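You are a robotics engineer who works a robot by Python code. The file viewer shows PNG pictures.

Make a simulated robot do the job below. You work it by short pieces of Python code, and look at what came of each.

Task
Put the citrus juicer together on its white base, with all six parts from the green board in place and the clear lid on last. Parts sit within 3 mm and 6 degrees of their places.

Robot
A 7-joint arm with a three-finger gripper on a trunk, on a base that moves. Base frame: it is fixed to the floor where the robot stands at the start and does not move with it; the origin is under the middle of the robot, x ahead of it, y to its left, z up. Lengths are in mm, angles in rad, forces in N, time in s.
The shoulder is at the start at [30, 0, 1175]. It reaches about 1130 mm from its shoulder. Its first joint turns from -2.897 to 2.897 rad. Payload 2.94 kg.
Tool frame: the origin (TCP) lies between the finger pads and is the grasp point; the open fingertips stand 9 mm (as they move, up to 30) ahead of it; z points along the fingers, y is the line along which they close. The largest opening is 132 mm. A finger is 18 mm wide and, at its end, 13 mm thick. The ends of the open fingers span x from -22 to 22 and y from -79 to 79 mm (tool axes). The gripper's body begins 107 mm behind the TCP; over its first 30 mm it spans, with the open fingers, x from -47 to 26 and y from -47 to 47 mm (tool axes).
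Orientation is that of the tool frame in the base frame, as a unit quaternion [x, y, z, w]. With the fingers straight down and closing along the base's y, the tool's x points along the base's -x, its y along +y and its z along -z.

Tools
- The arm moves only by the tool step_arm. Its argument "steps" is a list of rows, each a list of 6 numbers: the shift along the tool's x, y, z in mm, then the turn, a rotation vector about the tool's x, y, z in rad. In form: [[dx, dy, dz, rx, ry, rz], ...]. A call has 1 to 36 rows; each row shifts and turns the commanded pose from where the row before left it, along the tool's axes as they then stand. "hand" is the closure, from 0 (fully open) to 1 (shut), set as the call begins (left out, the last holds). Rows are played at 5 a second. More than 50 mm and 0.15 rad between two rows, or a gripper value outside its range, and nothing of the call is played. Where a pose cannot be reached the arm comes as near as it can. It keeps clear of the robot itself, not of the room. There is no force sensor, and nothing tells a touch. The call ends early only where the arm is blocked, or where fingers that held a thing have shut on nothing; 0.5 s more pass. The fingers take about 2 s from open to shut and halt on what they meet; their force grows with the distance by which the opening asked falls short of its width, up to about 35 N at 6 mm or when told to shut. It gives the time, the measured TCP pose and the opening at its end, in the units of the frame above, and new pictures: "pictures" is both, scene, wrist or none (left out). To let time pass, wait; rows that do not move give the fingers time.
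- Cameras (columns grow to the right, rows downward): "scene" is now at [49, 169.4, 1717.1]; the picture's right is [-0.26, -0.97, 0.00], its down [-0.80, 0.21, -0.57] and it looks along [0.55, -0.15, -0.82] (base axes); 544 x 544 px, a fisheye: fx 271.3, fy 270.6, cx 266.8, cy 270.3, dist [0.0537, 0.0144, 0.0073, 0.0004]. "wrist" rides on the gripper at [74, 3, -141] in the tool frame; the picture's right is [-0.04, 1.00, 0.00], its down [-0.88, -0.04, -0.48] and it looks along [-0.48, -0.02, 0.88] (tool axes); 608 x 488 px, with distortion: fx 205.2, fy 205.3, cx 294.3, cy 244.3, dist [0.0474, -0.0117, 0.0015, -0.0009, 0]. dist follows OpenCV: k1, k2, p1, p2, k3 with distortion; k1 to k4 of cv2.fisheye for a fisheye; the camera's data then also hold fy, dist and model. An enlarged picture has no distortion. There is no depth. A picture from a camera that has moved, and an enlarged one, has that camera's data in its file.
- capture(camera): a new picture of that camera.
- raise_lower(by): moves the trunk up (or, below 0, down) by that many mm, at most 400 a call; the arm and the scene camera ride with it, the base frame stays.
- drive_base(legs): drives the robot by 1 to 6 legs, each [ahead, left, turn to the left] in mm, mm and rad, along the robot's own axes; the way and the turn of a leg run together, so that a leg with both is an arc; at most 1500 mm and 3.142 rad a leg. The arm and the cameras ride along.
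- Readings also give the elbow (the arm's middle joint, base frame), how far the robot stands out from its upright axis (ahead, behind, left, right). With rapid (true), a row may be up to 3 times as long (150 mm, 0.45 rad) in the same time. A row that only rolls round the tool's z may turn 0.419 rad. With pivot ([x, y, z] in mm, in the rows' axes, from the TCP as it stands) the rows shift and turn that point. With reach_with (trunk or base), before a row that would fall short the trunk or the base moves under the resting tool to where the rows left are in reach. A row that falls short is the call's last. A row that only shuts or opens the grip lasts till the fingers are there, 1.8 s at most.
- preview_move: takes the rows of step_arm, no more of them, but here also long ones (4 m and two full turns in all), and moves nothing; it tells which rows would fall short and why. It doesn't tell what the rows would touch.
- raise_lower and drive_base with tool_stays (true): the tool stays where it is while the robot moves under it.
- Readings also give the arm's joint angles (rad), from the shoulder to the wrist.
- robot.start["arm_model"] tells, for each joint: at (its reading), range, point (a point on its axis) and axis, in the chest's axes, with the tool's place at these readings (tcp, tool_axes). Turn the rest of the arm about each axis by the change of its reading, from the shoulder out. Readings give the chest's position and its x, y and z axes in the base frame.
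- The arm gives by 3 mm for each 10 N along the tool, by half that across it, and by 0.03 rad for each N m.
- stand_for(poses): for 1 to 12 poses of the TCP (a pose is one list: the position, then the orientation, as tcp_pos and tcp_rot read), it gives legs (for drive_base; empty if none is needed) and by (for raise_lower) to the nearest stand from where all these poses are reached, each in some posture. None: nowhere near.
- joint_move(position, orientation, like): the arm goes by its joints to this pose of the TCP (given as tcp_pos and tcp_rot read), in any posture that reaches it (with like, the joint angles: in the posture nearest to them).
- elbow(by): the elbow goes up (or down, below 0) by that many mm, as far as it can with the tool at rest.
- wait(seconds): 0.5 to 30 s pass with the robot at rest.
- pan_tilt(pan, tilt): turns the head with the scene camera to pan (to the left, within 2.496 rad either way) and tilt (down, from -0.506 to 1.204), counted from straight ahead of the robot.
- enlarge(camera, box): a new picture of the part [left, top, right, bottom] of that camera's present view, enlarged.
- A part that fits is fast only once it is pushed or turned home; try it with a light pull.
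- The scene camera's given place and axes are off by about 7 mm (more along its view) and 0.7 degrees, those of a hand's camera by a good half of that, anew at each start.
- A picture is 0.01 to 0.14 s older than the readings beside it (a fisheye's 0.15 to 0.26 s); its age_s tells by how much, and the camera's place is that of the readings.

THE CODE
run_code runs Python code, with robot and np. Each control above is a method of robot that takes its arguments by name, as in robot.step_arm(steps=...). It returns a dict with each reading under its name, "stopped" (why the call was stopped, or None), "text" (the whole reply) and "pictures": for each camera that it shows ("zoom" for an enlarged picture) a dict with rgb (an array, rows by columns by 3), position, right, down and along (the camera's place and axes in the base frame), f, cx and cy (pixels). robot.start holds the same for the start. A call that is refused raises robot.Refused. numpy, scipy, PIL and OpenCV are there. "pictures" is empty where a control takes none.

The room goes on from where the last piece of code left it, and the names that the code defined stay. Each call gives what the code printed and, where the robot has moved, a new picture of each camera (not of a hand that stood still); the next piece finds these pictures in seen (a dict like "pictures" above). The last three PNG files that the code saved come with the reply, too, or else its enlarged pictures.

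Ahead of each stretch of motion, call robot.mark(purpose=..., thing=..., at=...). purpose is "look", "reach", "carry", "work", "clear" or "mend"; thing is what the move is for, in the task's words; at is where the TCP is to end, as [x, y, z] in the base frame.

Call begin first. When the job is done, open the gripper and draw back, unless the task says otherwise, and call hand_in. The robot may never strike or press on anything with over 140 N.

Request:
begin()

```text
The code runs in /workdir/runs/start0.
time_s: 0.0
tcp_pos: [442.3, -228.8, 1188.5]
tcp_rot: [0.0, 1.0, 0.001, -0.002]
gripper_width: 132.1
joint angles: [0.511, -0.049, 0.278, 1.805, 0.002, 1.108, -0.513]
elbow: [102.3, -43.3, 1607.7]
trunk travel left (down, up): [-238.0, 302.0]
robot x, y, heading: [0.5, 2.1, 0.001]
stands out: [504.0, 270.0, 273.0, 318.0]
chest position: [3.6, 0.1, 1173.4]
chest axes: [[1.0, 0.0, -0.003], [0.0, 1.0, 0.0004], [0.003, -0.0004, 1.0]]
head pan, tilt: [-0.264, 0.963]
at 0 s; pictures: scene, wrist
```

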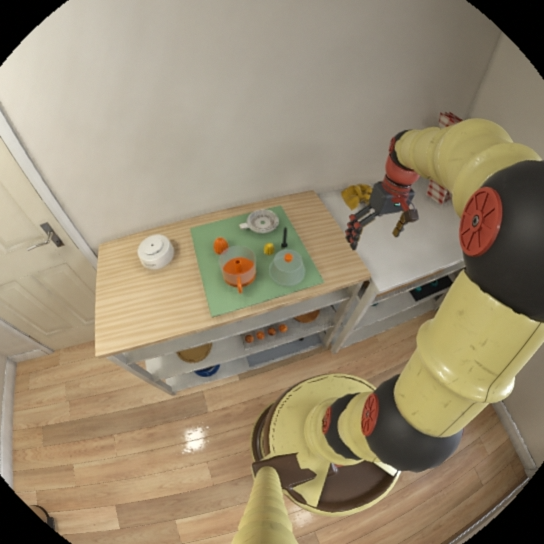

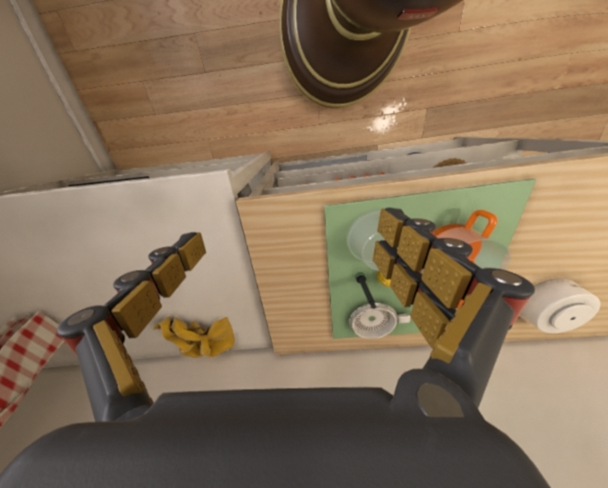

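```python
print(robot.start.keys())
print(robot.start['text'])
print(robot.start['arm_model'])
for k,p in robot.start['pictures'].items():
    print(k,{a:(b if a!='rgb' else b.shape) for a,b in p.items()})
r=robot.enlarge(camera='scene',box=[185,190,330,335])
print(r['text'])
for k,p in r['pictures'].items():
    print(k,{a:(b if a!='rgb' else b.shape) for a,b in p.items()})
r=robot.enlarge(camera='scene',box=[115,210,205,300])
```

```text
dict_keys(['stopped', 'text', 'time_s', 'tcp_pos', 'tcp_rot', 'gripper_width', 'joint angles', 'elbow', 'trunk travel left (down, up)', 'robot x, y, heading', 'stands out', 'chest position', 'chest axes', 'head pan, tilt', 'pictures', 'arm_model'])
time_s: 0.0
tcp_pos: [442.3, -228.8, 1188.5]
tcp_rot: [0.0, 1.0, 0.001, -0.002]
gripper_width: 132.1
joint angles: [0.511, -0.049, 0.278, 1.805, 0.002, 1.108, -0.513]
elbow: [102.3, -43.3, 1607.7]
trunk travel left (down, up): [-238.0, 302.0]
robot x, y, heading: [0.5, 2.1, 0.001]
stands out: [504.0, 270.0, 273.0, 318.0]
chest position: [3.6, 0.1, 1173.4]
chest axes: [[1.0, 0.0, -0.003], [0.0, 1.0, 0.0004], [0.003, -0.0004, 1.0]]
head pan, tilt: [-0.264, 0.963]
{'at': [0.51208, -0.04887, 0.27663, 1.80432, 0.00105, 1.10776, -0.5126], 'range': [[-2.86234, 2.86234], [-1.46608, 2.05949], [-0.45379, 1.65806], [0.03491, 2.56563], [-2.86234, 2.86234], [-2.00713, 2.00713], [-3.00197, 3.00197]], 'point': [[27.0, 0.4, -176.8], [26.5, 0.5, 1.2], [16.3, 6.0, 224.5], [95.0, -38.5, 433.1], [214.3, -105.6, 411.9], [433.8, -228.8, 287.7], [434.2, -228.8, 217.7]], 'axis': [[0.003, -0.0004, -1.0], [0.4899, 0.8718, 0.0011], [0.4899, 0.8718, 0.0011], [0.4899, 0.8718, 0.0011], [0.7819, -0.4389, -0.4427], [0.4903, 0.8715, 0.002], [0.0048, -0.0005, -1.0]], 'slides': [False, False, False, False, False, False, False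], 'tcp': [435.1, -228.9, 19.7], 'tool_axes': [[-1.0, -0.0001, -0.0048], [-0.0001, 1.0, -0.0005], [0.0048, -0.0005, -1.0]]}
scene {'position': array([  49. ,  169.4, 1717.1]), 'right': array([-2.603e-01, -9.655e-01,  4.000e-04]), 'down': array([-0.795 ,  0.2141, -0.5676]), 'along': array([ 0.5479, -0.148 , -0.8233]), 'f': 271.3, 'cx': 266.8, 'cy': 270.3, 'fy': 270.6, 'dist': array([0.0537, 0.0144, 0.0073, 0.0004]), 'model': 'fisheye', 'age_s': 0.191, 'rgb': (544, 544, 3)}
wrist {'position': array([ 368.6, -226.9, 1330. ]), 'right': array([4.220e-02, 9.991e-01, 4.000e-04]), 'down': array([ 0.8797, -0.0373,  0.474 ]), 'along': array([ 0.4736, -0.0197, -0.8806]), 'f': 205.2, 'cx': 294.3, 'cy': 244.3, 'fy': 205.3, 'dist': array([ 0.0474, -0.0117,  0.0015, -0.0009,  0.    ]), 'model': 'radial', 'age_s': 0.086, 'rgb': (488, 608, 3)}
3.57 times; it has an f, cx and cy of its own
zoom {'position': array([  49. ,  169.4, 1717.1]), 'right': array([-2.603e-01, -9.655e-01,  4.000e-04]), 'down': array([-0.795 ,  0.2141, -0.5676]), 'along': array([ 0.5479, -0.148 , -0.8233]), 'f': 968.3, 'cx': 307.8, 'cy': 302.1, 'age_s': 0.191, 'rgb': (544, 544, 3)}
at 0 s; pictures: 002_zoom.png, 003_zoom.png
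```

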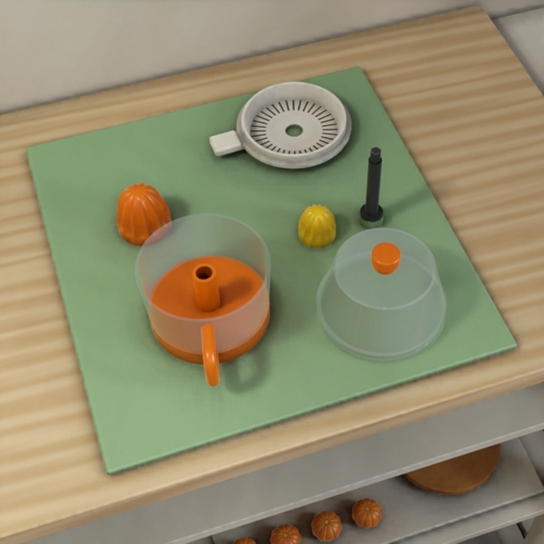

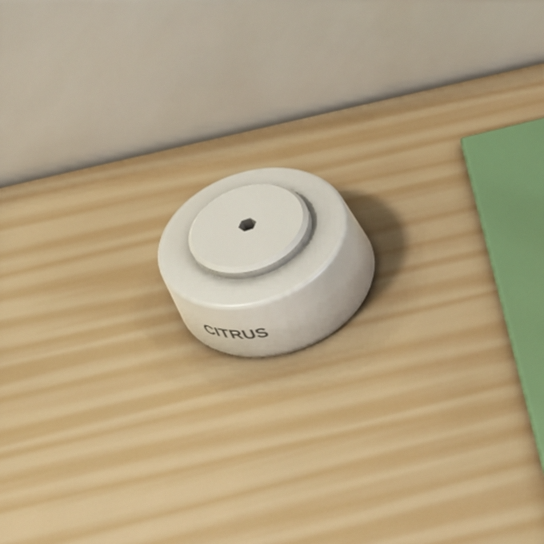

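```python
from PIL import Image
import cv2
Z={}
def zoom(cam,box,name=None):
    r=robot.enlarge(camera=cam,box=box)
    p=r['pictures']['zoom']
    if name: Z[name]=p
    return p
p=zoom('scene',[262,218,302,258],'shaft0')
print({a:(b if a!='rgb' else b.shape) for a,b in p.items()})
p=zoom('scene',[235,196,285,246],'str0')
p=zoom('scene',[208,238,268,298],'jug0')
```

```text
{'position': array([  49. ,  169.4, 1717.1]), 'right': array([-2.603e-01, -9.655e-01,  4.000e-04]), 'down': array([-0.795 ,  0.2141, -0.5676]), 'along': array([ 0.5479, -0.148 , -0.8233]), 'f': 2029.4, 'cx': 156.6, 'cy': 517.3, 'age_s': 0.191, 'rgb': (544, 544, 3)}
at 0 s; pictures: 004_zoom.png, 005_zoom.png, 006_zoom.png
```

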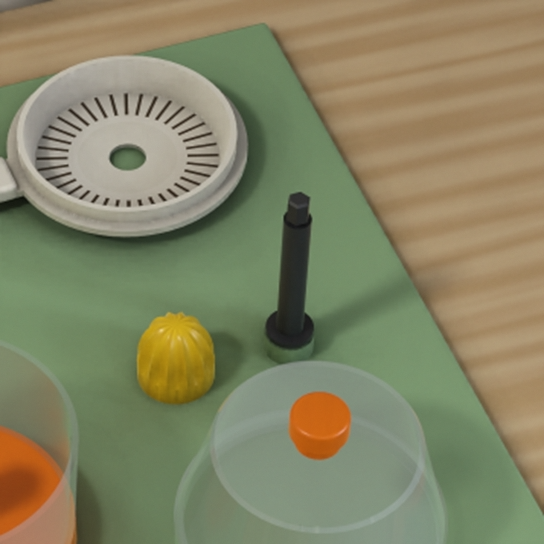

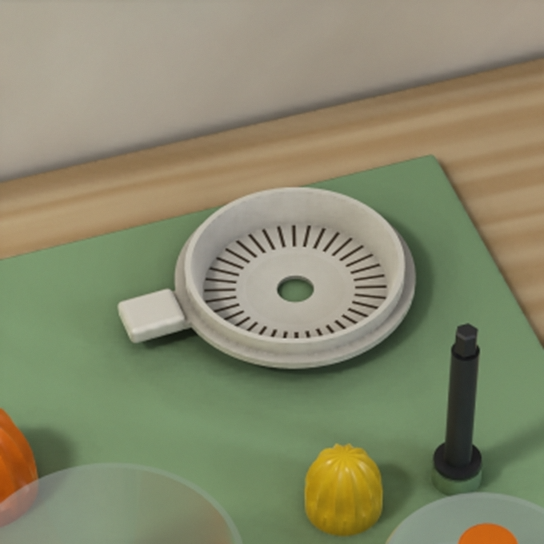

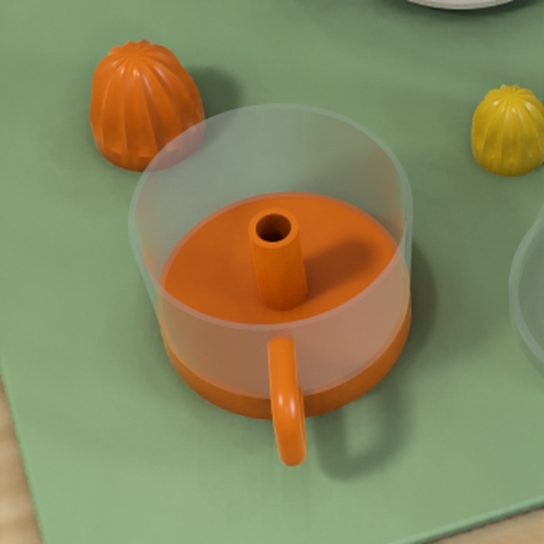

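```python
p=zoom('wrist',[330,250,430,350],'w_shaft0')
print({a:(b if a!='rgb' else b.shape) for a,b in p.items()})
p=zoom('wrist',[508,260,608,360],'w_base0')
print({a:(b if a!='rgb' else b.shape) for a,b in p.items()})
p=zoom('wrist',[310,140,560,360],'w_board0')
print({a:(b if a!='rgb' else b.shape) for a,b in p.items()})
```

```text
{'position': array([ 368.6, -226.9, 1330. ]), 'right': array([4.220e-02, 9.991e-01, 4.000e-04]), 'down': array([ 0.8797, -0.0373,  0.474 ]), 'along': array([ 0.4736, -0.0197, -0.8806]), 'f': 1011.8, 'cx': -112.3, 'cy': -27.0, 'age_s': 0.086, 'rgb': (486, 608, 3)}
{'position': array([ 368.6, -226.9, 1330. ]), 'right': array([4.220e-02, 9.991e-01, 4.000e-04]), 'down': array([ 0.8797, -0.0373,  0.474 ]), 'along': array([ 0.4736, -0.0197, -0.8806]), 'f': 1036.0, 'cx': -973.5, 'cy': -72.7, 'age_s': 0.086, 'rgb': (486, 608, 3)}
{'position': array([ 368.6, -226.9, 1330. ]), 'right': array([4.220e-02, 9.991e-01, 4.000e-04]), 'down': array([ 0.8797, -0.0373,  0.474 ]), 'along': array([ 0.4736, -0.0197, -0.8806]), 'f': 459.5, 'cx': 1.0, 'cy': 231.3, 'age_s': 0.086, 'rgb': (486, 608, 3)}
at 0 s; pictures: 007_zoom.png, 008_zoom.png, 009_zoom.png
```

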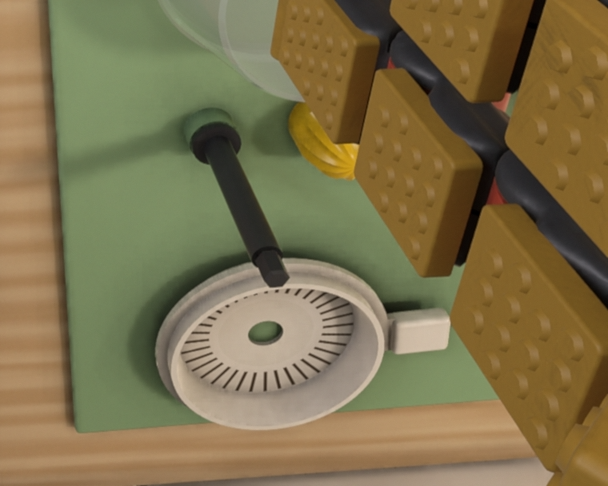

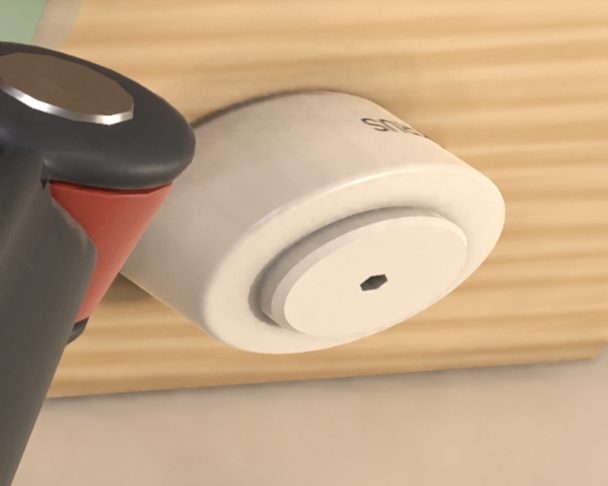

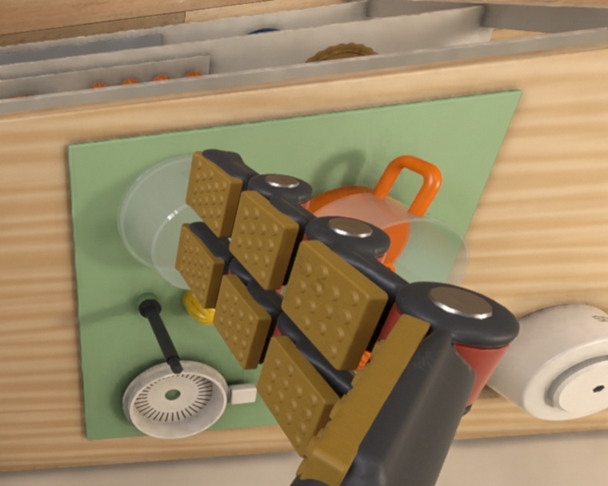

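```python
from scipy.spatial.transform import Rotation as Rot
from scipy.optimize import least_squares
np.set_printoptions(precision=3,suppress=True,linewidth=160)
def camR(p): 
    M=np.stack([p['right'],p['down'],p['along']],1)
    U,S,Vt=np.linalg.svd(M); return U@Vt
def Kmat(p): return np.array([[p['f'],0,p['cx']],[0,p.get('fy',p['f']),p['cy']],[0,0,1.]])
def ray(p,uv):
    uv=np.atleast_2d(np.array(uv,float))
    m=p.get('model')
    if m=='fisheye': n=cv2.fisheye.undistortPoints(uv.reshape(-1,1,2),Kmat(p),np.array(p['dist'])).reshape(-1,2)
    elif m=='radial': n=cv2.undistortPointsIter(uv.reshape(-1,1,2),Kmat(p),np.array(p['dist']),None,None,(3,100,1e-9)).reshape(-1,2)
    else: n=(uv-[p['cx'],p['cy']])/p['f']
    d=np.c_[n,np.ones(len(n))]@camR(p).T
    d/=np.linalg.norm(d,axis=1)[:,None]
    return d
def proj(p,X):
    X=np.atleast_2d(np.array(X,float)); c=(X-p['position'])@camR(p)
    m=p.get('model')
    if m=='fisheye': return cv2.fisheye.projectPoints(c.reshape(-1,1,3),np.zeros(3),np.zeros(3),Kmat(p),np.array(p['dist']))[0].reshape(-1,2)
    if m=='radial': return cv2.projectPoints(c.reshape(-1,1,3),np.zeros(3),np.zeros(3),Kmat(p),np.array(p['dist']))[0].reshape(-1,2)
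    return c[:,:2]/c[:,2:]*p['f']+[p['cx'],p['cy']]
def tri(obs):
    A=np.zeros((3,3));b=np.zeros(3);L=[]
    for p,uv in obs:
        d=ray(p,uv)[0];M=np.eye(3)-np.outer(d,d);A+=M;b+=M@p['position'];L.append((M,p['position']))
    X=np.linalg.solve(A,b)
    return X,[float(np.linalg.norm(M@(X-o))) for M,o in L]
def onz(p,uv,z):
    d=ray(p,uv);t=(z-p['position'][2])/d[:,2]
    X=p['position']+d*t[:,None]
    return X[0] if len(X)==1 else X
zoom('scene',[185,190,330,335],'board0');zoom('scene',[115,210,205,300],'base0')
print('hole',tri([(Z['base0'],(247,225)),(Z['w_base0'],(373.5,282.5))]))
print('shaft top',tri([(Z['shaft0'],(299,199)),(Z['w_shaft0'],(276,278))]))
print('str hole',tri([(Z['str0'],(295.5,289)),(Z['w_shaft0'],(265,333))]))
print('corner FR',tri([(Z['str0'],(434,155)),(Z['w_shaft0'],(78,432))]))
print('corner NR',tri([(Z['board0'],(517,345)),(Z['w_board0'],(69,146))]))
print('corner NL',tri([(Z['board0'],(108,472)),(Z['w_board0'],(521,91))]))
p=zoom('scene',[135,228,180,273],'base1')
```

```text
hole (array([793.156, 428.782, 954.551]), [6.46658059082842, 6.466580590828526])
shaft top (array([ 690.101,  -73.914, 1007.15 ]), [6.333585347726296, 6.333585347726567])
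str hole (array([835.372, -26.108, 906.653]), [7.044417670781142, 7.044417670781194])
corner FR (array([ 913.836, -130.921,  910.558]), [6.162766446512548, 6.162766446512624])
corner NR (array([ 504.754, -168.461,  887.141]), [8.68084597403602, 8.680845974035996])
corner NL (array([470.699, 250.751, 889.48 ]), [6.695407180842688, 6.695407180842767])
at 0 s; pictures: 010_zoom.png, 011_zoom.png, 012_zoom.png
```

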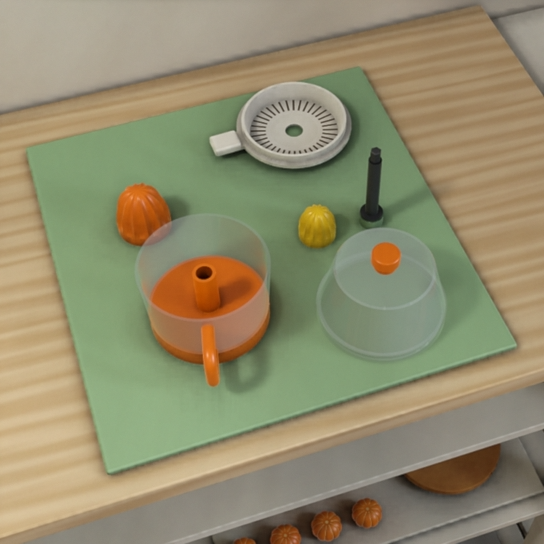

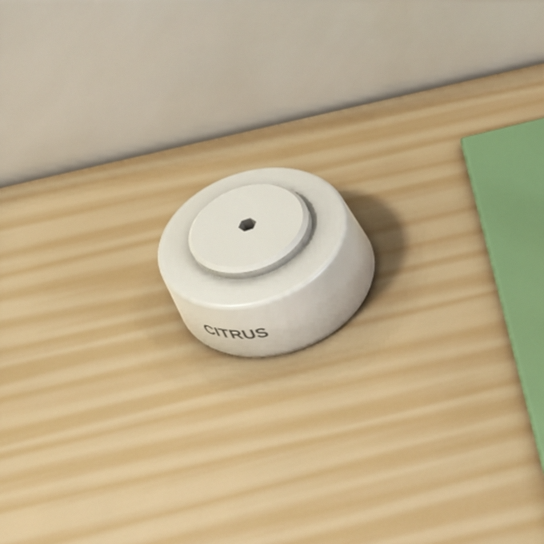

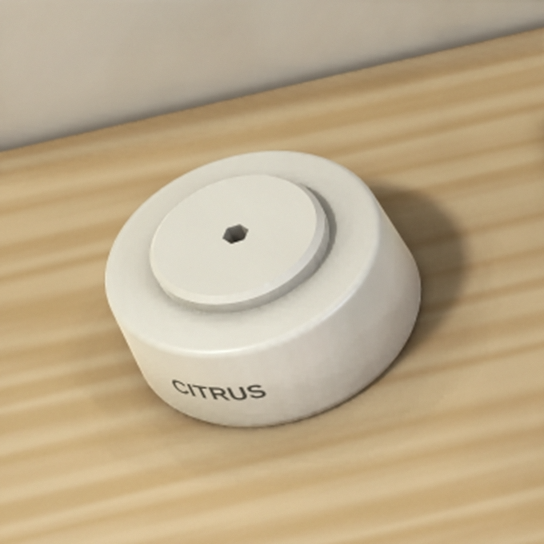

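```python
p=zoom('wrist',[360,195,480,355],'fR0')
p=zoom('wrist',[100,220,220,350],'fL0')
p=zoom('scene',[335,160,435,260],'hand0')
def pose(r): return np.array(r['tcp_pos'],float),Rot.from_quat(r['tcp_rot']).as_matrix()
t0,R0=pose(robot.start)
w=robot.start['pictures']['wrist']
print(R0.T@(w['position']-t0)); print(R0.T@camR(w))
print(robot.start['tcp_rot'],robot.start['tcp_pos'])
```

```text
[  74.265    2.183 -141.2  ]
[[-0.042 -0.878 -0.477]
 [ 0.999 -0.036 -0.021]
 [ 0.001 -0.478  0.879]]
[0.0, 1.0, 0.001, -0.002] [442.3, -228.8, 1188.5]
at 0 s; pictures: 013_zoom.png, 014_zoom.png, 015_zoom.png
```

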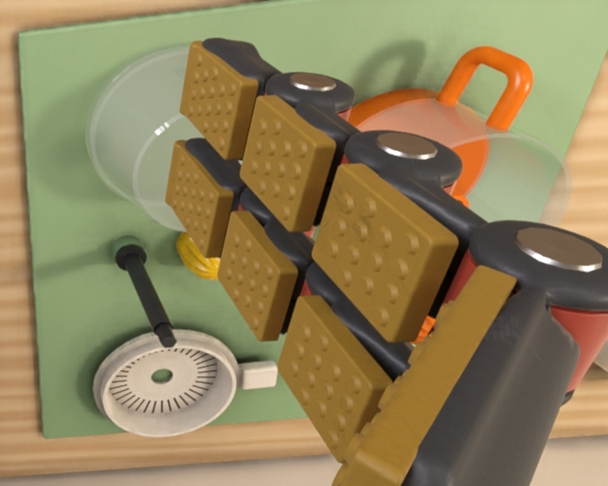

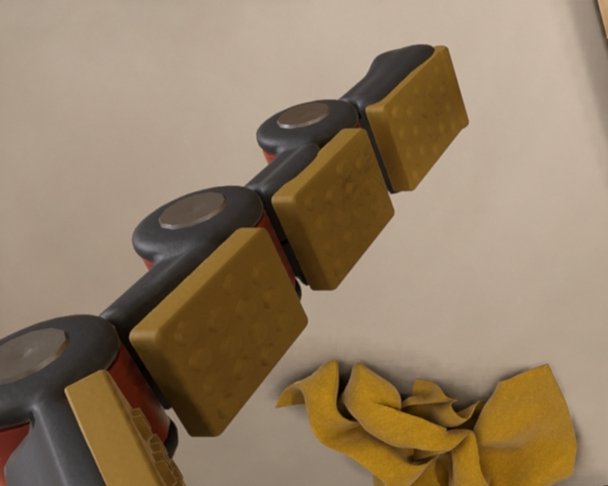

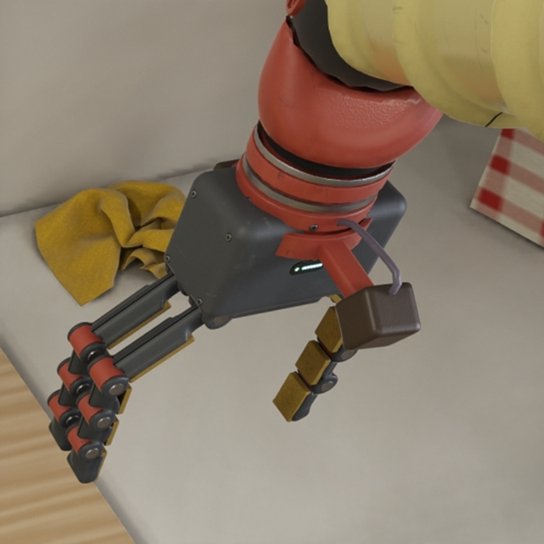

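```python
def ontool(p,uv,t,R,axis,val):
    d=ray(p,uv)@R; o=R.T@(p['position']-t)
    s=(val-o[axis])/d[:,axis]
    return o+d*s[:,None]
print('R near pad1',ontool(Z['fR0'],[(193,42),(180,110),(224,157),(242,79)],t0,R0,1,66))
print('R near pad2',ontool(Z['fR0'],[(258,97),(239,175),(294,231),(320,145)],t0,R0,1,66))
print('R near pad3',ontool(Z['fR0'],[(340,166),(311,252),(393,339),(435,240)],t0,R0,1,66))
print('R far pad1',ontool(Z['fR0'],[(176,141),(165,200),(203,254),(218,190)],t0,R0,1,66))
print('L pad1',ontool(Z['fL0'],[(447,46),(469,123),(412,190),(383,110)],t0,R0,1,-66))
print('L pad3',ontool(Z['fL0'],[(268,228),(308,322),(218,435),(158,336)],t0,R0,1,-66))
b=Z['board0']
for z in (890,900):
    C=onz(b,[(27,148),(361,67),(517,345),(108,472)],z);print(C,np.linalg.norm(C-np.roll(C,1,0),axis=1))
s=robot.start['pictures']['scene']
print('table',onz(s,[(95,357),(371,277),(314,191),(99,244)],895))
```

```text
R near pad1 [[ 20.392  66.      9.615]
 [  1.362  66.     10.681]
 [  2.518  66.    -16.909]
 [ 21.573  66.    -17.594]]
R near pad2 [[ 20.813  66.    -25.213]
 [  2.449  66.    -24.705]
 [  3.914  66.    -47.077]
 [ 21.763  66.    -47.381]]
R near pad3 [[ 21.21   66.    -53.485]
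 [  3.693  66.    -52.963]
 [  4.732  66.    -74.446]
 [ 22.209  66.    -74.487]]
R far pad1 [[ -7.497  66.      9.977]
 [-26.929  66.     10.811]
 [-24.944  66.    -16.571]
 [ -5.956  66.    -17.314]]
L pad1 [[ 15.462 -66.    -10.074]
 [ -1.167 -66.    -10.046]
 [  0.385 -66.    -34.488]
 [ 16.039 -66.    -34.901]]
L pad3 [[ 16.415 -66.    -64.759]
 [  1.217 -66.    -65.268]
 [  1.813 -66.    -82.994]
 [ 17.071 -66.    -83.086]]
[[ 895.086  279.839  890.   ]
 [ 925.757 -135.942  890.   ]
 [ 494.019 -169.042  890.   ]
 [ 463.135  248.938  890.   ]] [433.054 416.911 433.006 419.119]
[[ 884.856  278.504  900.   ]
 [ 915.157 -132.251  900.   ]
 [ 488.638 -164.95   900.   ]
 [ 458.128  247.976  900.   ]] [427.819 411.87  427.77  414.051]
table [[ 401.38   679.188  895.   ]
 [ 464.174 -349.984  895.   ]
 [ 985.392 -318.4    895.   ]
 [ 928.839  707.449  895.   ]]
at 0 s; pictures: none, as the robot has not moved
```

```python
print('feet',onz(s,[(175,393),(335,350)],0))
print(robot.stand_for(poses=[[793,429,1060,0,1,0,0],[793,429,1290,0,1,0,0],[835,-26,930,0,1,0,0],[835,-26,1150,0,1,0,0],[690,-74,1000,0,1,0,0],[560,-50,1000,0,1,0,0],[590,130,960,0,1,0,0]])['text'])
def up(p,box,k=4,name='up.png',gamma=1.0,gain=1.0):
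    a=p['rgb'][box[1]:box[3],box[0]:box[2]].astype(float)/255
    a=np.clip(gain*a**gamma,0,1)*255
    a=cv2.resize(a.astype(np.uint8),None,fx=k,fy=k,interpolation=cv2.INTER_CUBIC)
    Image.fromarray(a).save(name)
up(Z['base1'],(205,205,265,265),10,'a.png')
up(Z['shaft0'],(270,180,330,240),10,'b.png',0.7,1.5)
up(Z['w_shaft0'],(240,235,300,295),10,'c.png',0.7,1.5)
```

```text
feet [[ 435.551  661.705    0.   ]
 [ 453.926 -408.081    0.   ]]
legs: [[150.0, 150.0, 0.0]]
by: 200.0
at 0 s; pictures: scene, wrist, a.png, b.png, c.png
```

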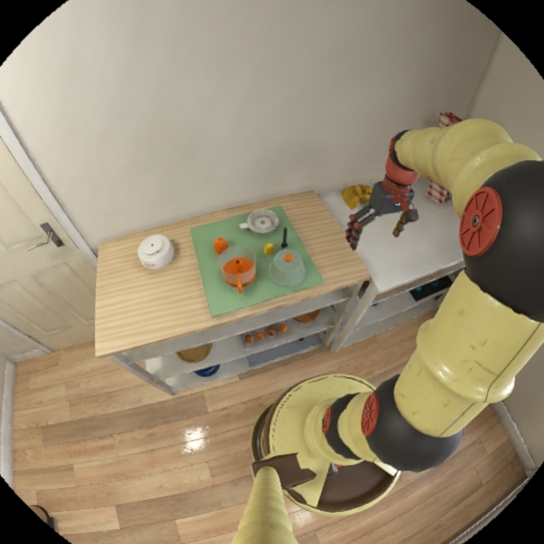

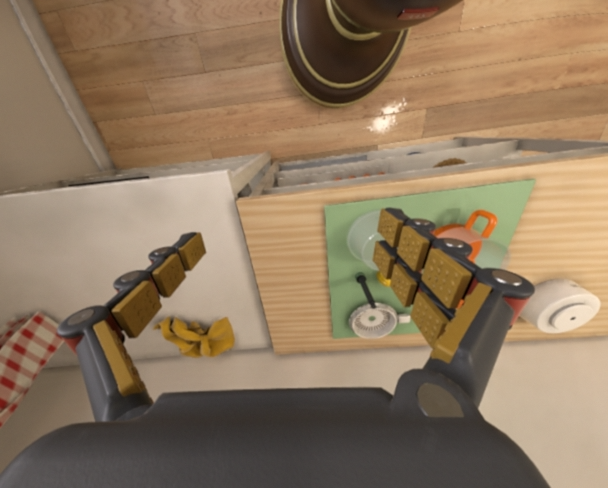

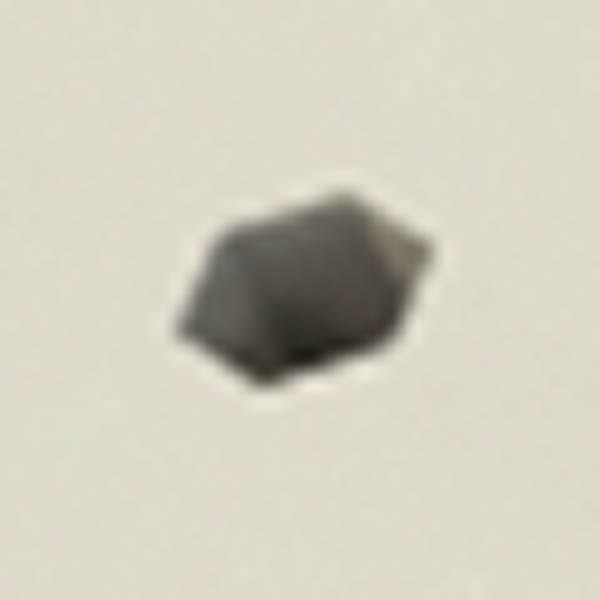

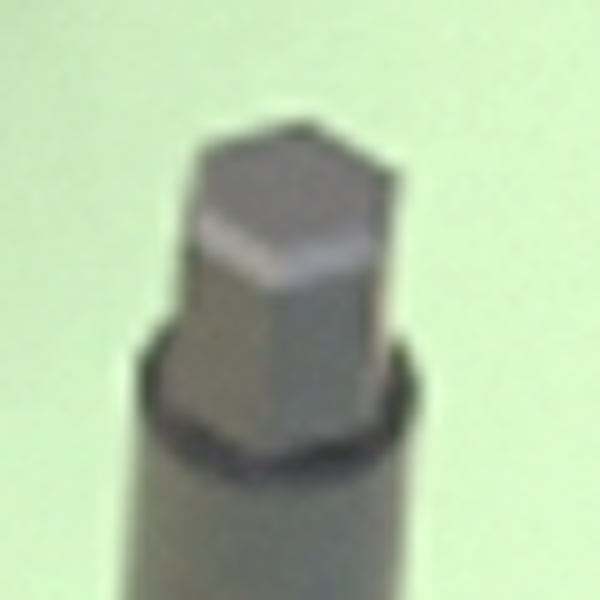

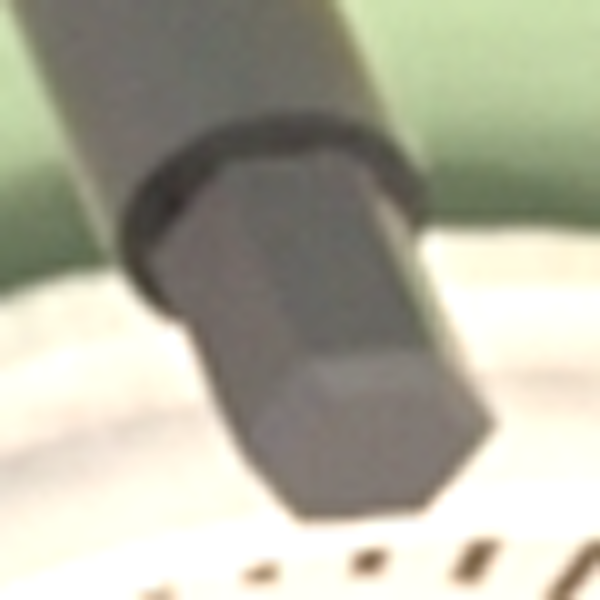

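```python
AM=robot.start['arm_model']
def fk(q):
    T=np.eye(4)
    for i in range(7):
        a=np.array(AM['axis'][i]);a/=np.linalg.norm(a);pt=np.array(AM['point'][i])
        R=Rot.from_rotvec(a*(q[i]-AM['at'][i])).as_matrix()
        M=np.eye(4);M[:3,:3]=R;M[:3,3]=pt-R@pt;T=T@M
    return T[:3,:3]@np.array(AM['tcp'])+T[:3,3],T[:3,:3]@np.array(AM['tool_axes']).T
Rd=np.diag([-1.,1,-1])
def Ry(deg): return Rot.from_euler('z',deg,degrees=True).as_matrix()@Rd
def ik(P,R,chest):
    lo,hi=np.array(AM['range']).T
    def f(q):
        p,r=fk(q);return np.r_[p+chest-P,300*Rot.from_matrix(r@R.T).as_rotvec(),0.01*(q-AM['at'])]
    s=least_squares(f,AM['at'],bounds=(lo,hi));return s.x,np.linalg.norm(s.fun[:6])
for chest in ([125,170,1173],[125,170,1273]):
    print(chest)
    for P in [[793,429,1040],[793,429,1250],[793,429,1290],[835,-26,930],[835,-26,1150],[690,-74,1000],[560,-50,1000],[590,130,960]]:
        print(P,*ik(np.array(P),Rd,np.array(chest)))
# hex orientation guesses
H=onz(Z['base1'],np.array([(172,330),(222,235),(345,188),(438,247),(392,345),(265,392)])/10+204.55,955);c=H.mean(0);print(c,np.linalg.norm(H-c,axis=1),np.degrees(np.arctan2(H[:,1]-c[1],H[:,0]-c[0]))%60)
H=onz(Z['shaft0'],np.array([(200,152),(305,120),(402,175),(383,250),(275,282),(190,228)])/10+[269.55,179.55],1007);c=H.mean(0);print(c,np.linalg.norm(H-c,axis=1),np.degrees(np.arctan2(H[:,1]-c[1],H[:,0]-c[0]))%60)
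```

```text
[125, 170, 1173]
[793, 429, 1040] [-0.383  0.587  0.237  1.284  0.002  1.036  0.382] 7.248198954613862e-07
[793, 429, 1250] [-0.382  0.544  0.065  1.083  0.002  1.452  0.382] 1.4499127915295453e-06
[793, 429, 1290] [-0.382  0.566  0.026  1.006  0.002  1.547  0.382] 1.1699681090732424e-06
[835, -26, 930] [ 0.28   0.742  0.274  1.229 -0.     0.899 -0.28 ] 4.883959875717044e-07
[835, -26, 1150] [ 0.28   0.597  0.129  1.145 -0.     1.273 -0.28 ] 1.2603195229237393e-06
[690, -74, 1000] [ 0.426  0.365  0.383  1.577 -0.001  0.819 -0.425] 1.7173005939614788e-07
[560, -50, 1000] [ 0.495  0.081  0.49   1.895 -0.001  0.679 -0.494] 2.2038656267022856e-07
[590, 130, 960] [ 0.092  0.079  0.555  1.94   0.001  0.57  -0.093] 5.334358033487953e-07
[125, 170, 1273]
[793, 429, 1040] [-0.383  0.677  0.299  1.292  0.002  0.876  0.381] 8.892135877636599e-07
[793, 429, 1250] [-0.382  0.537  0.154  1.215  0.002  1.239  0.382] 8.123042942500586e-07
[793, 429, 1290] [-0.382  0.533  0.12   1.171  0.002  1.321  0.382] 8.809709750197813e-07
[835, -26, 930] [ 0.28   0.874  0.31   1.189 -0.     0.772 -0.28 ] 5.090410353461212e-07
[835, -26, 1150] [ 0.28   0.637  0.205  1.216 -0.     1.087 -0.28 ] 5.660545942497267e-07
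[690, -74, 1000] [ 0.426  0.483  0.458  1.553 -0.001  0.651 -0.425] 2.1590374005960643e-07
[560, -50, 1000] [ 0.495  0.214  0.603  1.851 -0.002  0.476 -0.493] 3.3896723417967977e-07
[590, 130, 960] [ 0.092  0.233  0.673  1.868  0.001  0.37  -0.093] 7.038836870833754e-07
[784.653 427.806 955.   ] [6.42  6.063 6.482 6.394 6.208 6.523] [38.693 40.067 42.323 39.899 40.18  41.928]
[ 681.432  -71.537 1007.   ] [5.342 5.335 5.554 5.243 5.337 5.247] [38.305 36.208 32.659 37.74  33.686 34.376]
at 0 s; pictures: none, as the robot has not moved
```

```python
import time
V={}
def zat(cam,X,size,base=None):
    base=base or CUR[cam]
    u,v=proj(base,X)[0];Hh,W=base['rgb'].shape[:2]
    if not(0<u<W and 0<v<Hh): return None
    sw=size;sh=size*Hh/W
    l=min(max(u-sw/2,0),W-sw);t=min(max(v-sh/2,0),Hh-sh)
    return zoom(cam,[int(round(l)),int(round(t)),int(round(l+sw)),int(round(t+sh))])
CUR={}
def snap(name,r,wl=(),sl=()):
    CUR['wrist']=robot.capture(camera='wrist')['pictures']['wrist']
    CUR['scene']=robot.capture(camera='scene')['pictures']['scene']
    v=V.setdefault(name,dict(r={k:x for k,x in r.items() if k!='pictures'},wrist=CUR['wrist'],scene=CUR['scene'],w={},s={}))
    for n,X,sz in wl:
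        p=zat('wrist',X,sz)
        if p: v['w'][n]=p
    for n,X,sz in sl:
        p=zat('scene',X,sz)
        if p: v['s'][n]=p
    return v
SL=[('base',(785,428,930),45),('shaft',(682,-71,950),40),('str',(828,-24,915),45),('jug',(610,115,945),65),('lid',(580,-60,950),55),('small',(690,-8,920),40),('big',(755,178,925),40),('board',(690,55,895),150)]
WL=[('base',(796,429,930),100),('shaft',(696,-75,960),100),('str',(840,-27,915),100),('FR',(918,-131,905),100),('NR',(512,-170,890),100),('NL',(478,250,890),100)]
tt=time.time()
snap('v0',robot.start,WL,SL);print(time.time()-tt)
robot.mark(purpose='reach',thing='black shaft on the green board',at=[562,-59,1188])
r=robot.drive_base(legs=[[120,170,0]])
print(r['text'])
snap('v1',r,WL+[('jug',(620,115,945),160),('lid',(590,-60,950),160),('small',(700,-10,920),100),('big',(765,178,925),100),('FL',(892,278,900),100)],SL);
```

```text
16.041932106018066
time_s: 2.2
tcp_pos: [564.2, -60.5, 1189.3]
tcp_rot: [-0.001, 1.0, 0.001, -0.002]
gripper_width: 132.1
joint angles: [0.513, -0.049, 0.276, 1.805, 0.0, 1.11, -0.513]
elbow: [221.0, 129.2, 1604.2]
trunk travel left (down, up): [-238.0, 302.0]
robot x, y, heading: [119.8, 171.1, 0.005]
stands out: [504.0, 301.0, 273.0, 318.0]
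chest position: [123.4, 168.8, 1174.4]
chest axes: [[1.0, 0.0011, -0.003], [-0.001, 1.0, 0.0004], [0.003, -0.0004, 1.0]]
head pan, tilt: [-0.264, 0.963]
at 2 s; pictures: scene, wrist, 053_zoom.png, 054_zoom.png, 055_zoom.png
```

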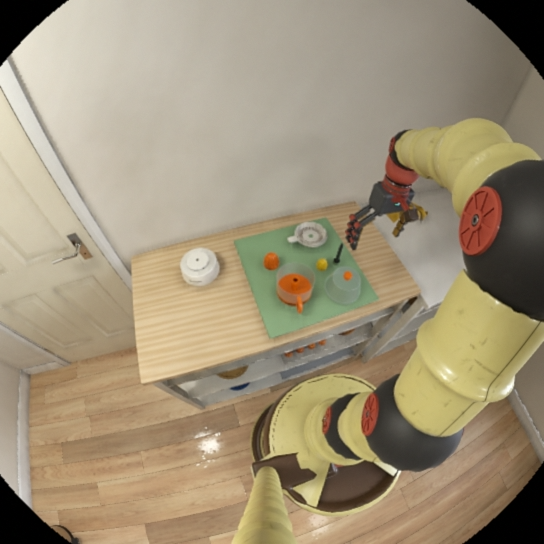

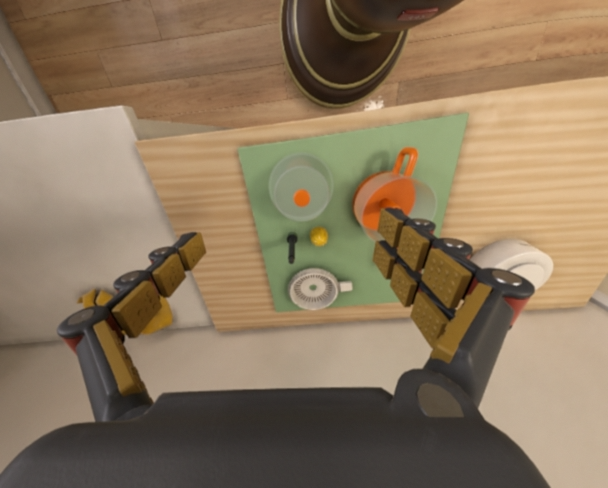

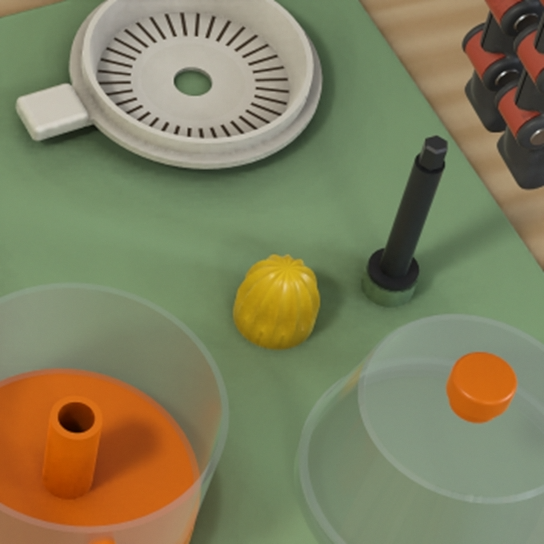

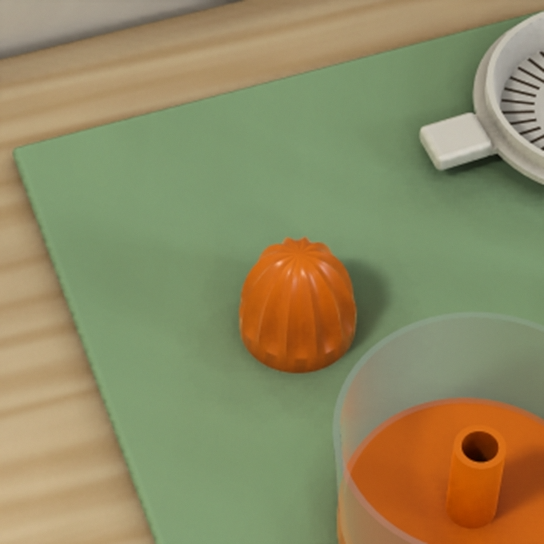

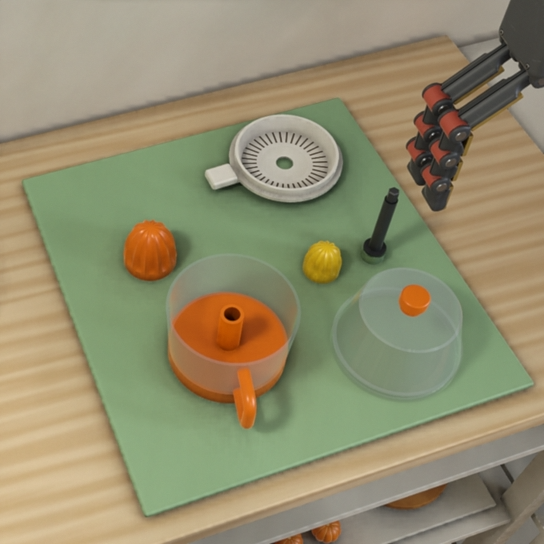

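```python
def mont(ps,name,cols=2):
    ims=[p['rgb'] if isinstance(p,dict) else p for p in ps]
    h=max(i.shape[0] for i in ims);w=max(i.shape[1] for i in ims)
    rows=(len(ims)+cols-1)//cols
    M=np.zeros((rows*h,cols*w,3),np.uint8)
    for k,i in enumerate(ims):
        M[k//cols*h:k//cols*h+i.shape[0],k%cols*w:k%cols*w+i.shape[1]]=i
    Image.fromarray(M).save(name)
w=V['v1']['w']
mont([w['shaft'],w['str'],w['lid'],w['jug']],'a.png')
mont([w['NR'],w['NL'],w['FR'],w['base']],'b.png')
s=V['v1']['s']
mont([s['base'],s['str'],s['lid'],s['jug']],'c.png')
for n in V:
    t,R=pose(V[n]['r']);p=V[n]['wrist'];print(R.T@(p['position']-t),Rot.from_matrix(R.T@camR(p)).as_rotvec(), V[n]['scene']['position'],V[n]['scene']['right'])
```

```text
[  74.265    2.183 -141.2  ] [-0.383 -0.402  1.576] [  49.   169.4 1717.1] [-0.26  -0.966  0.   ]
[  74.456    5.031 -141.294] [-0.381 -0.402  1.579] [ 170.2  339.3 1717.1] [-0.259 -0.966  0.   ]
at 2 s; pictures: a.png, b.png, c.png
```

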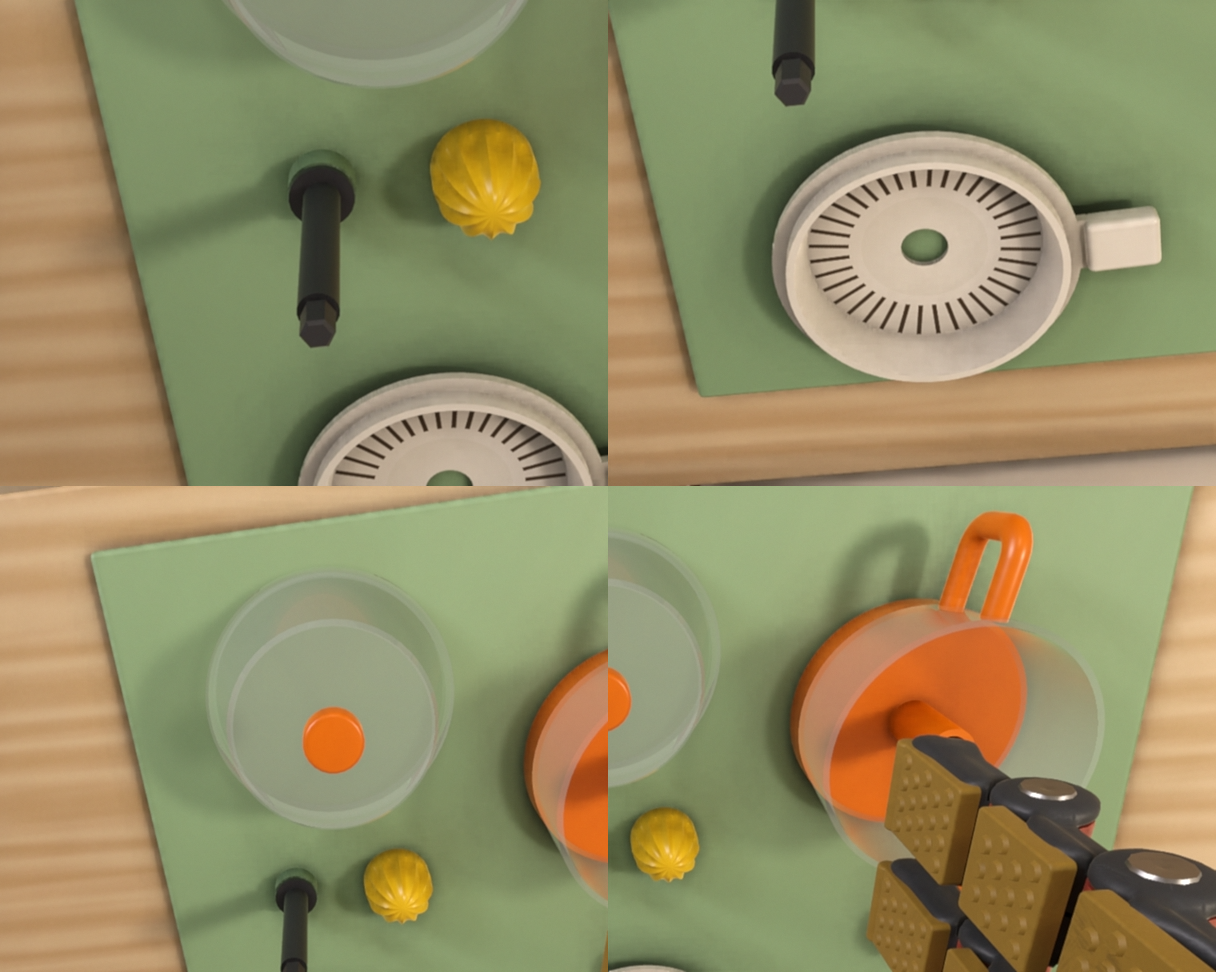

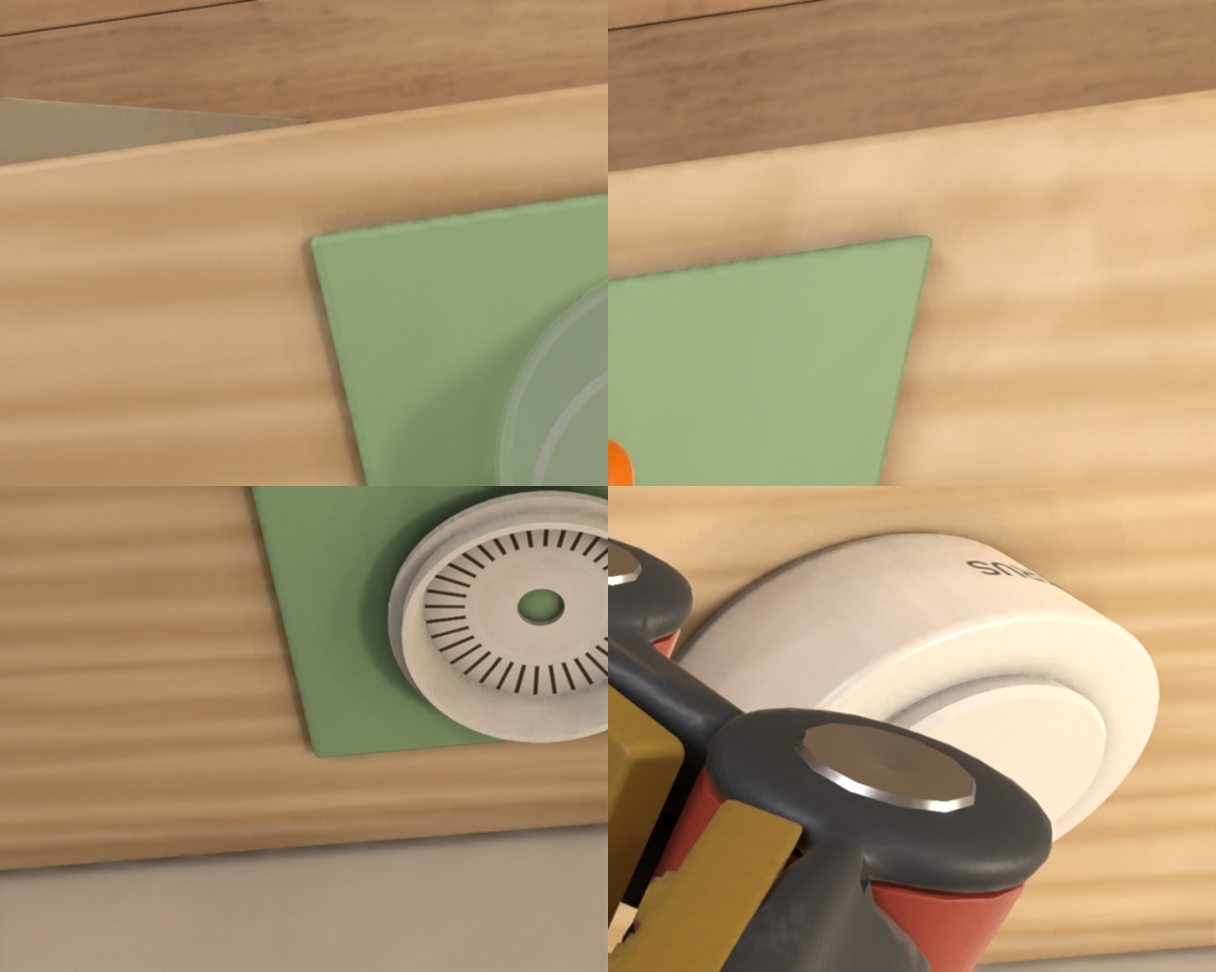

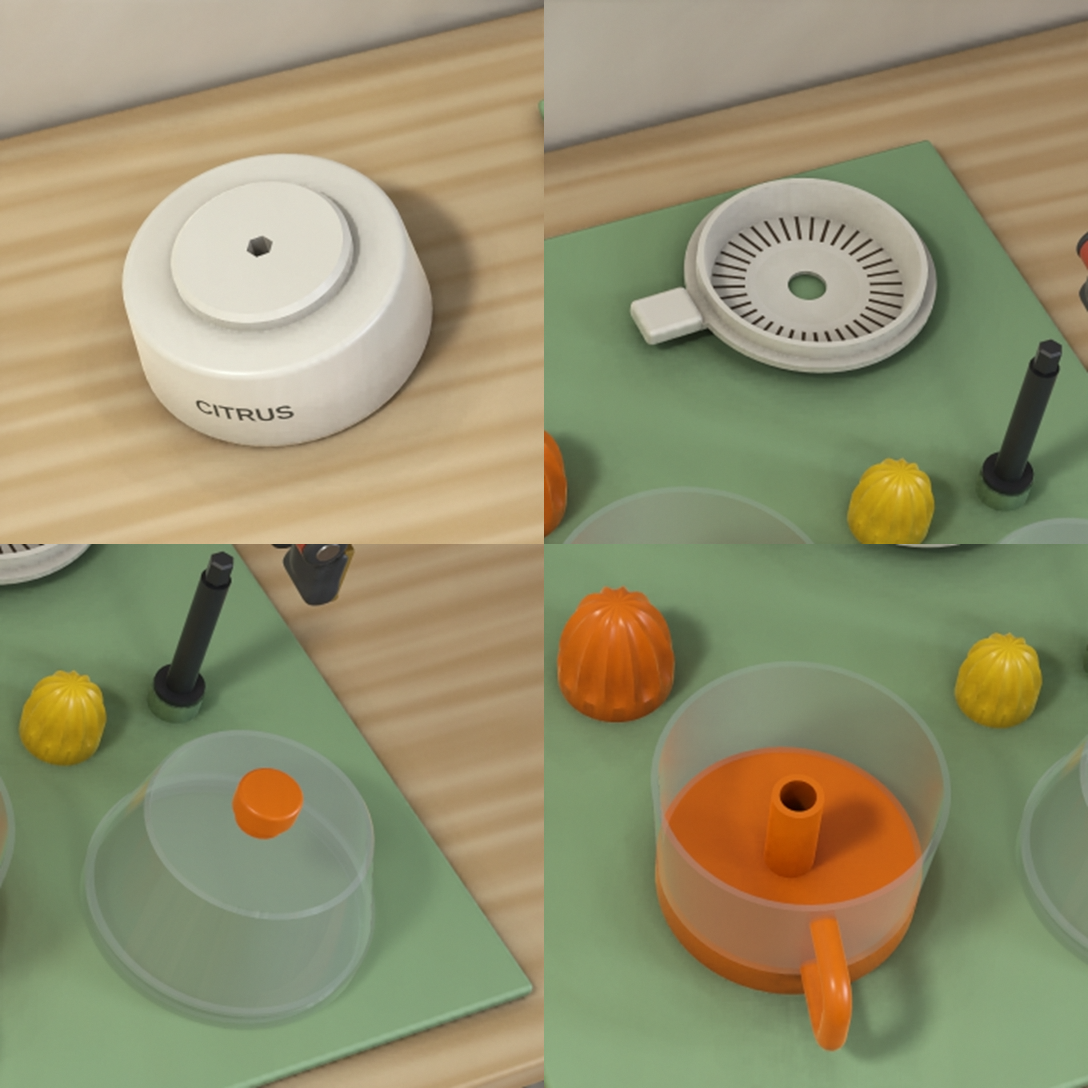

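```python
for n in V:
    p=V[n]['wrist'];print(p['position'],p['right'].tolist(),p['down'].tolist(),p['along'].tolist())
OBS=[] # (view,cam,pic,name,uv,sigma px)
def ob(view,cam,p,name,uv,sg=1.0): OBS.append((view,cam,p,name,np.array(uv,float),sg))
ob('v0','s',Z['base1'],'hole',(235.1,233.5),.5);ob('v0','w',Z['w_base0'],'hole',(373.5,282.5))
ob('v0','s',Z['shaft0'],'top',(298.8,199.3));ob('v0','w',Z['w_shaft0'],'top',(276.3,278.3))
ob('v0','s',Z['str0'],'sh',(295.5,289));ob('v0','w',Z['w_shaft0'],'sh',(265,333))
ob('v0','s',Z['str0'],'FR',(434,155),1.5);ob('v0','w',Z['w_shaft0'],'FR',(78,432),1.5)
ob('v0','s',Z['board0'],'NR',(517,345),1.5);ob('v0','w',Z['w_board0'],'NR',(69,146),1.5)
ob('v0','s',Z['board0'],'NL',(108,472),1.5);ob('v0','w',Z['w_board0'],'NL',(521,91),1.5)
ob('v0','s',Z['board0'],'FL',(27,148),1.5)
ob('v0','s',Z['shaft0'],'knob',(321,417),1.5);ob('v0','s',Z['jug0'],'tube',(273.5,227),1)
w=V['v1']['w'];s=V['v1']['s']
ob('v1','w',w['shaft'],'top',(316.5,333));ob('v1','w',w['str'],'sh',(924.5-608,247))
ob('v1','w',w['lid'],'knob',(333.5,743-486))
ob('v1','w',w['NR'],'NR',(311,238),2);ob('v1','w',w['NL'],'NL',(933-608,237),2);ob('v1','w',w['FR'],'FR',(316,757-486),2)
ob('v1','s',s['base'],'hole',(259.5,245.5));ob('v1','s',s['str'],'sh',(807-544,285));ob('v1','s',s['str'],'top',(1050.5-544,347.5));ob('v1','s',s['str'],'FR',(929-544,140),1.5)
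ob('v1','s',s['lid'],'knob',(270,794-544),1.5);ob('v1','s',s['lid'],'NR',(533,988-544),2);ob('v1','s',s['jug'],'tube',(798.5-544,795.5-544))
ob('v1','s',s['big'],'FL',(15,149),1.5);ob('v1','s',s['board'],'NL',(145,515),1.5)
def corr(p,e):
    q=dict(p);R=camR(p);q['position']=p['position']+R@e[:3];R2=R@Rot.from_rotvec(e[3:6]).as_matrix()
    q['right'],q['down'],q['along']=R2.T;return q
E={'s':np.zeros(6),'w':np.zeros(6)}
def ba():
    names=sorted({o[3] for o in OBS})
    X0=[tri([(o[2],o[4]) for o in OBS if o[3]==n])[0] for n in names]
    def f(x):
        e={'s':x[:6],'w':x[6:12]};P=dict(zip(names,x[12:].reshape(-1,3)))
        res=[(proj(corr(o[2],e[o[1]]),P[o[3]])[0]-o[4])/o[5] for o in OBS]
        zs=np.array([P[k][2] for k in ('FR','FL','NR','NL')])
        return np.r_[np.concatenate(res),x[:6]/[4,4,7,.008,.008,.008],x[6:12]/[2.5,2.5,4,.005,.005,.005],(zs-zs.mean())/.3]
    s=least_squares(f,np.r_[E['s'],E['w'],np.ravel(X0)],x_scale='jac')
    sd=np.sqrt(np.diag(np.linalg.inv(s.jac.T@s.jac)))
    E['s'],E['w']=s.x[:6],s.x[6:12]
    print('cost',s.cost,len(s.fun));print(E);print(sd[:12])
    for i,n in enumerate(names): print(n,s.x[12+3*i:15+3*i],sd[12+3*i:15+3*i])
    for i,o in enumerate(OBS):
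        if np.abs(s.fun[2*i:2*i+2]).max()>1.5: print(o[0],o[1],o[3],s.fun[2*i:2*i+2])
    return dict(zip(names,s.x[12:].reshape(-1,3)))
P=ba()
```

```text
[ 368.6 -226.9 1330. ] [0.0422, 0.9991, 0.0004] [0.8797, -0.0373, 0.474] [0.4736, -0.0197, -0.8806]
[ 490.3  -55.9 1330.9] [0.0436, 0.999, -0.0002] [0.8802, -0.0383, 0.4732] [0.4727, -0.0208, -0.8809]
cost 8.368434259629888 76
{'s': array([ 3.358, -4.15 ,  6.715,  0.009, -0.011, -0.004]), 'w': array([ 1.656, -1.413, -1.297,  0.   , -0.001,  0.001])}
[2.657 2.755 3.644 0.003 0.003 0.001 2.212 2.226 3.493 0.003 0.003 0.001]
FL [909.279 286.897 895.273] [3.27  2.836 3.504]
FR [ 943.495 -127.824  895.3  ] [3.53  3.033 3.501]
NL [474.824 252.123 895.287] [2.865 2.73  3.489]
NR [ 508.858 -164.211  895.245] [2.907 2.746 3.495]
hole [800.443 434.72  955.671] [3.047 2.648 3.846]
knob [586.278 -45.916 985.667] [2.808 2.509 3.609]
sh [852.738 -20.585 899.672] [3.013 2.819 3.683]
top [ 701.264  -69.718 1004.099] [2.765 2.582 3.452]
tube [622.299 125.387 968.408] [3.269 2.597 4.09 ]
at 2 s; pictures: none, as the robot has not moved
```

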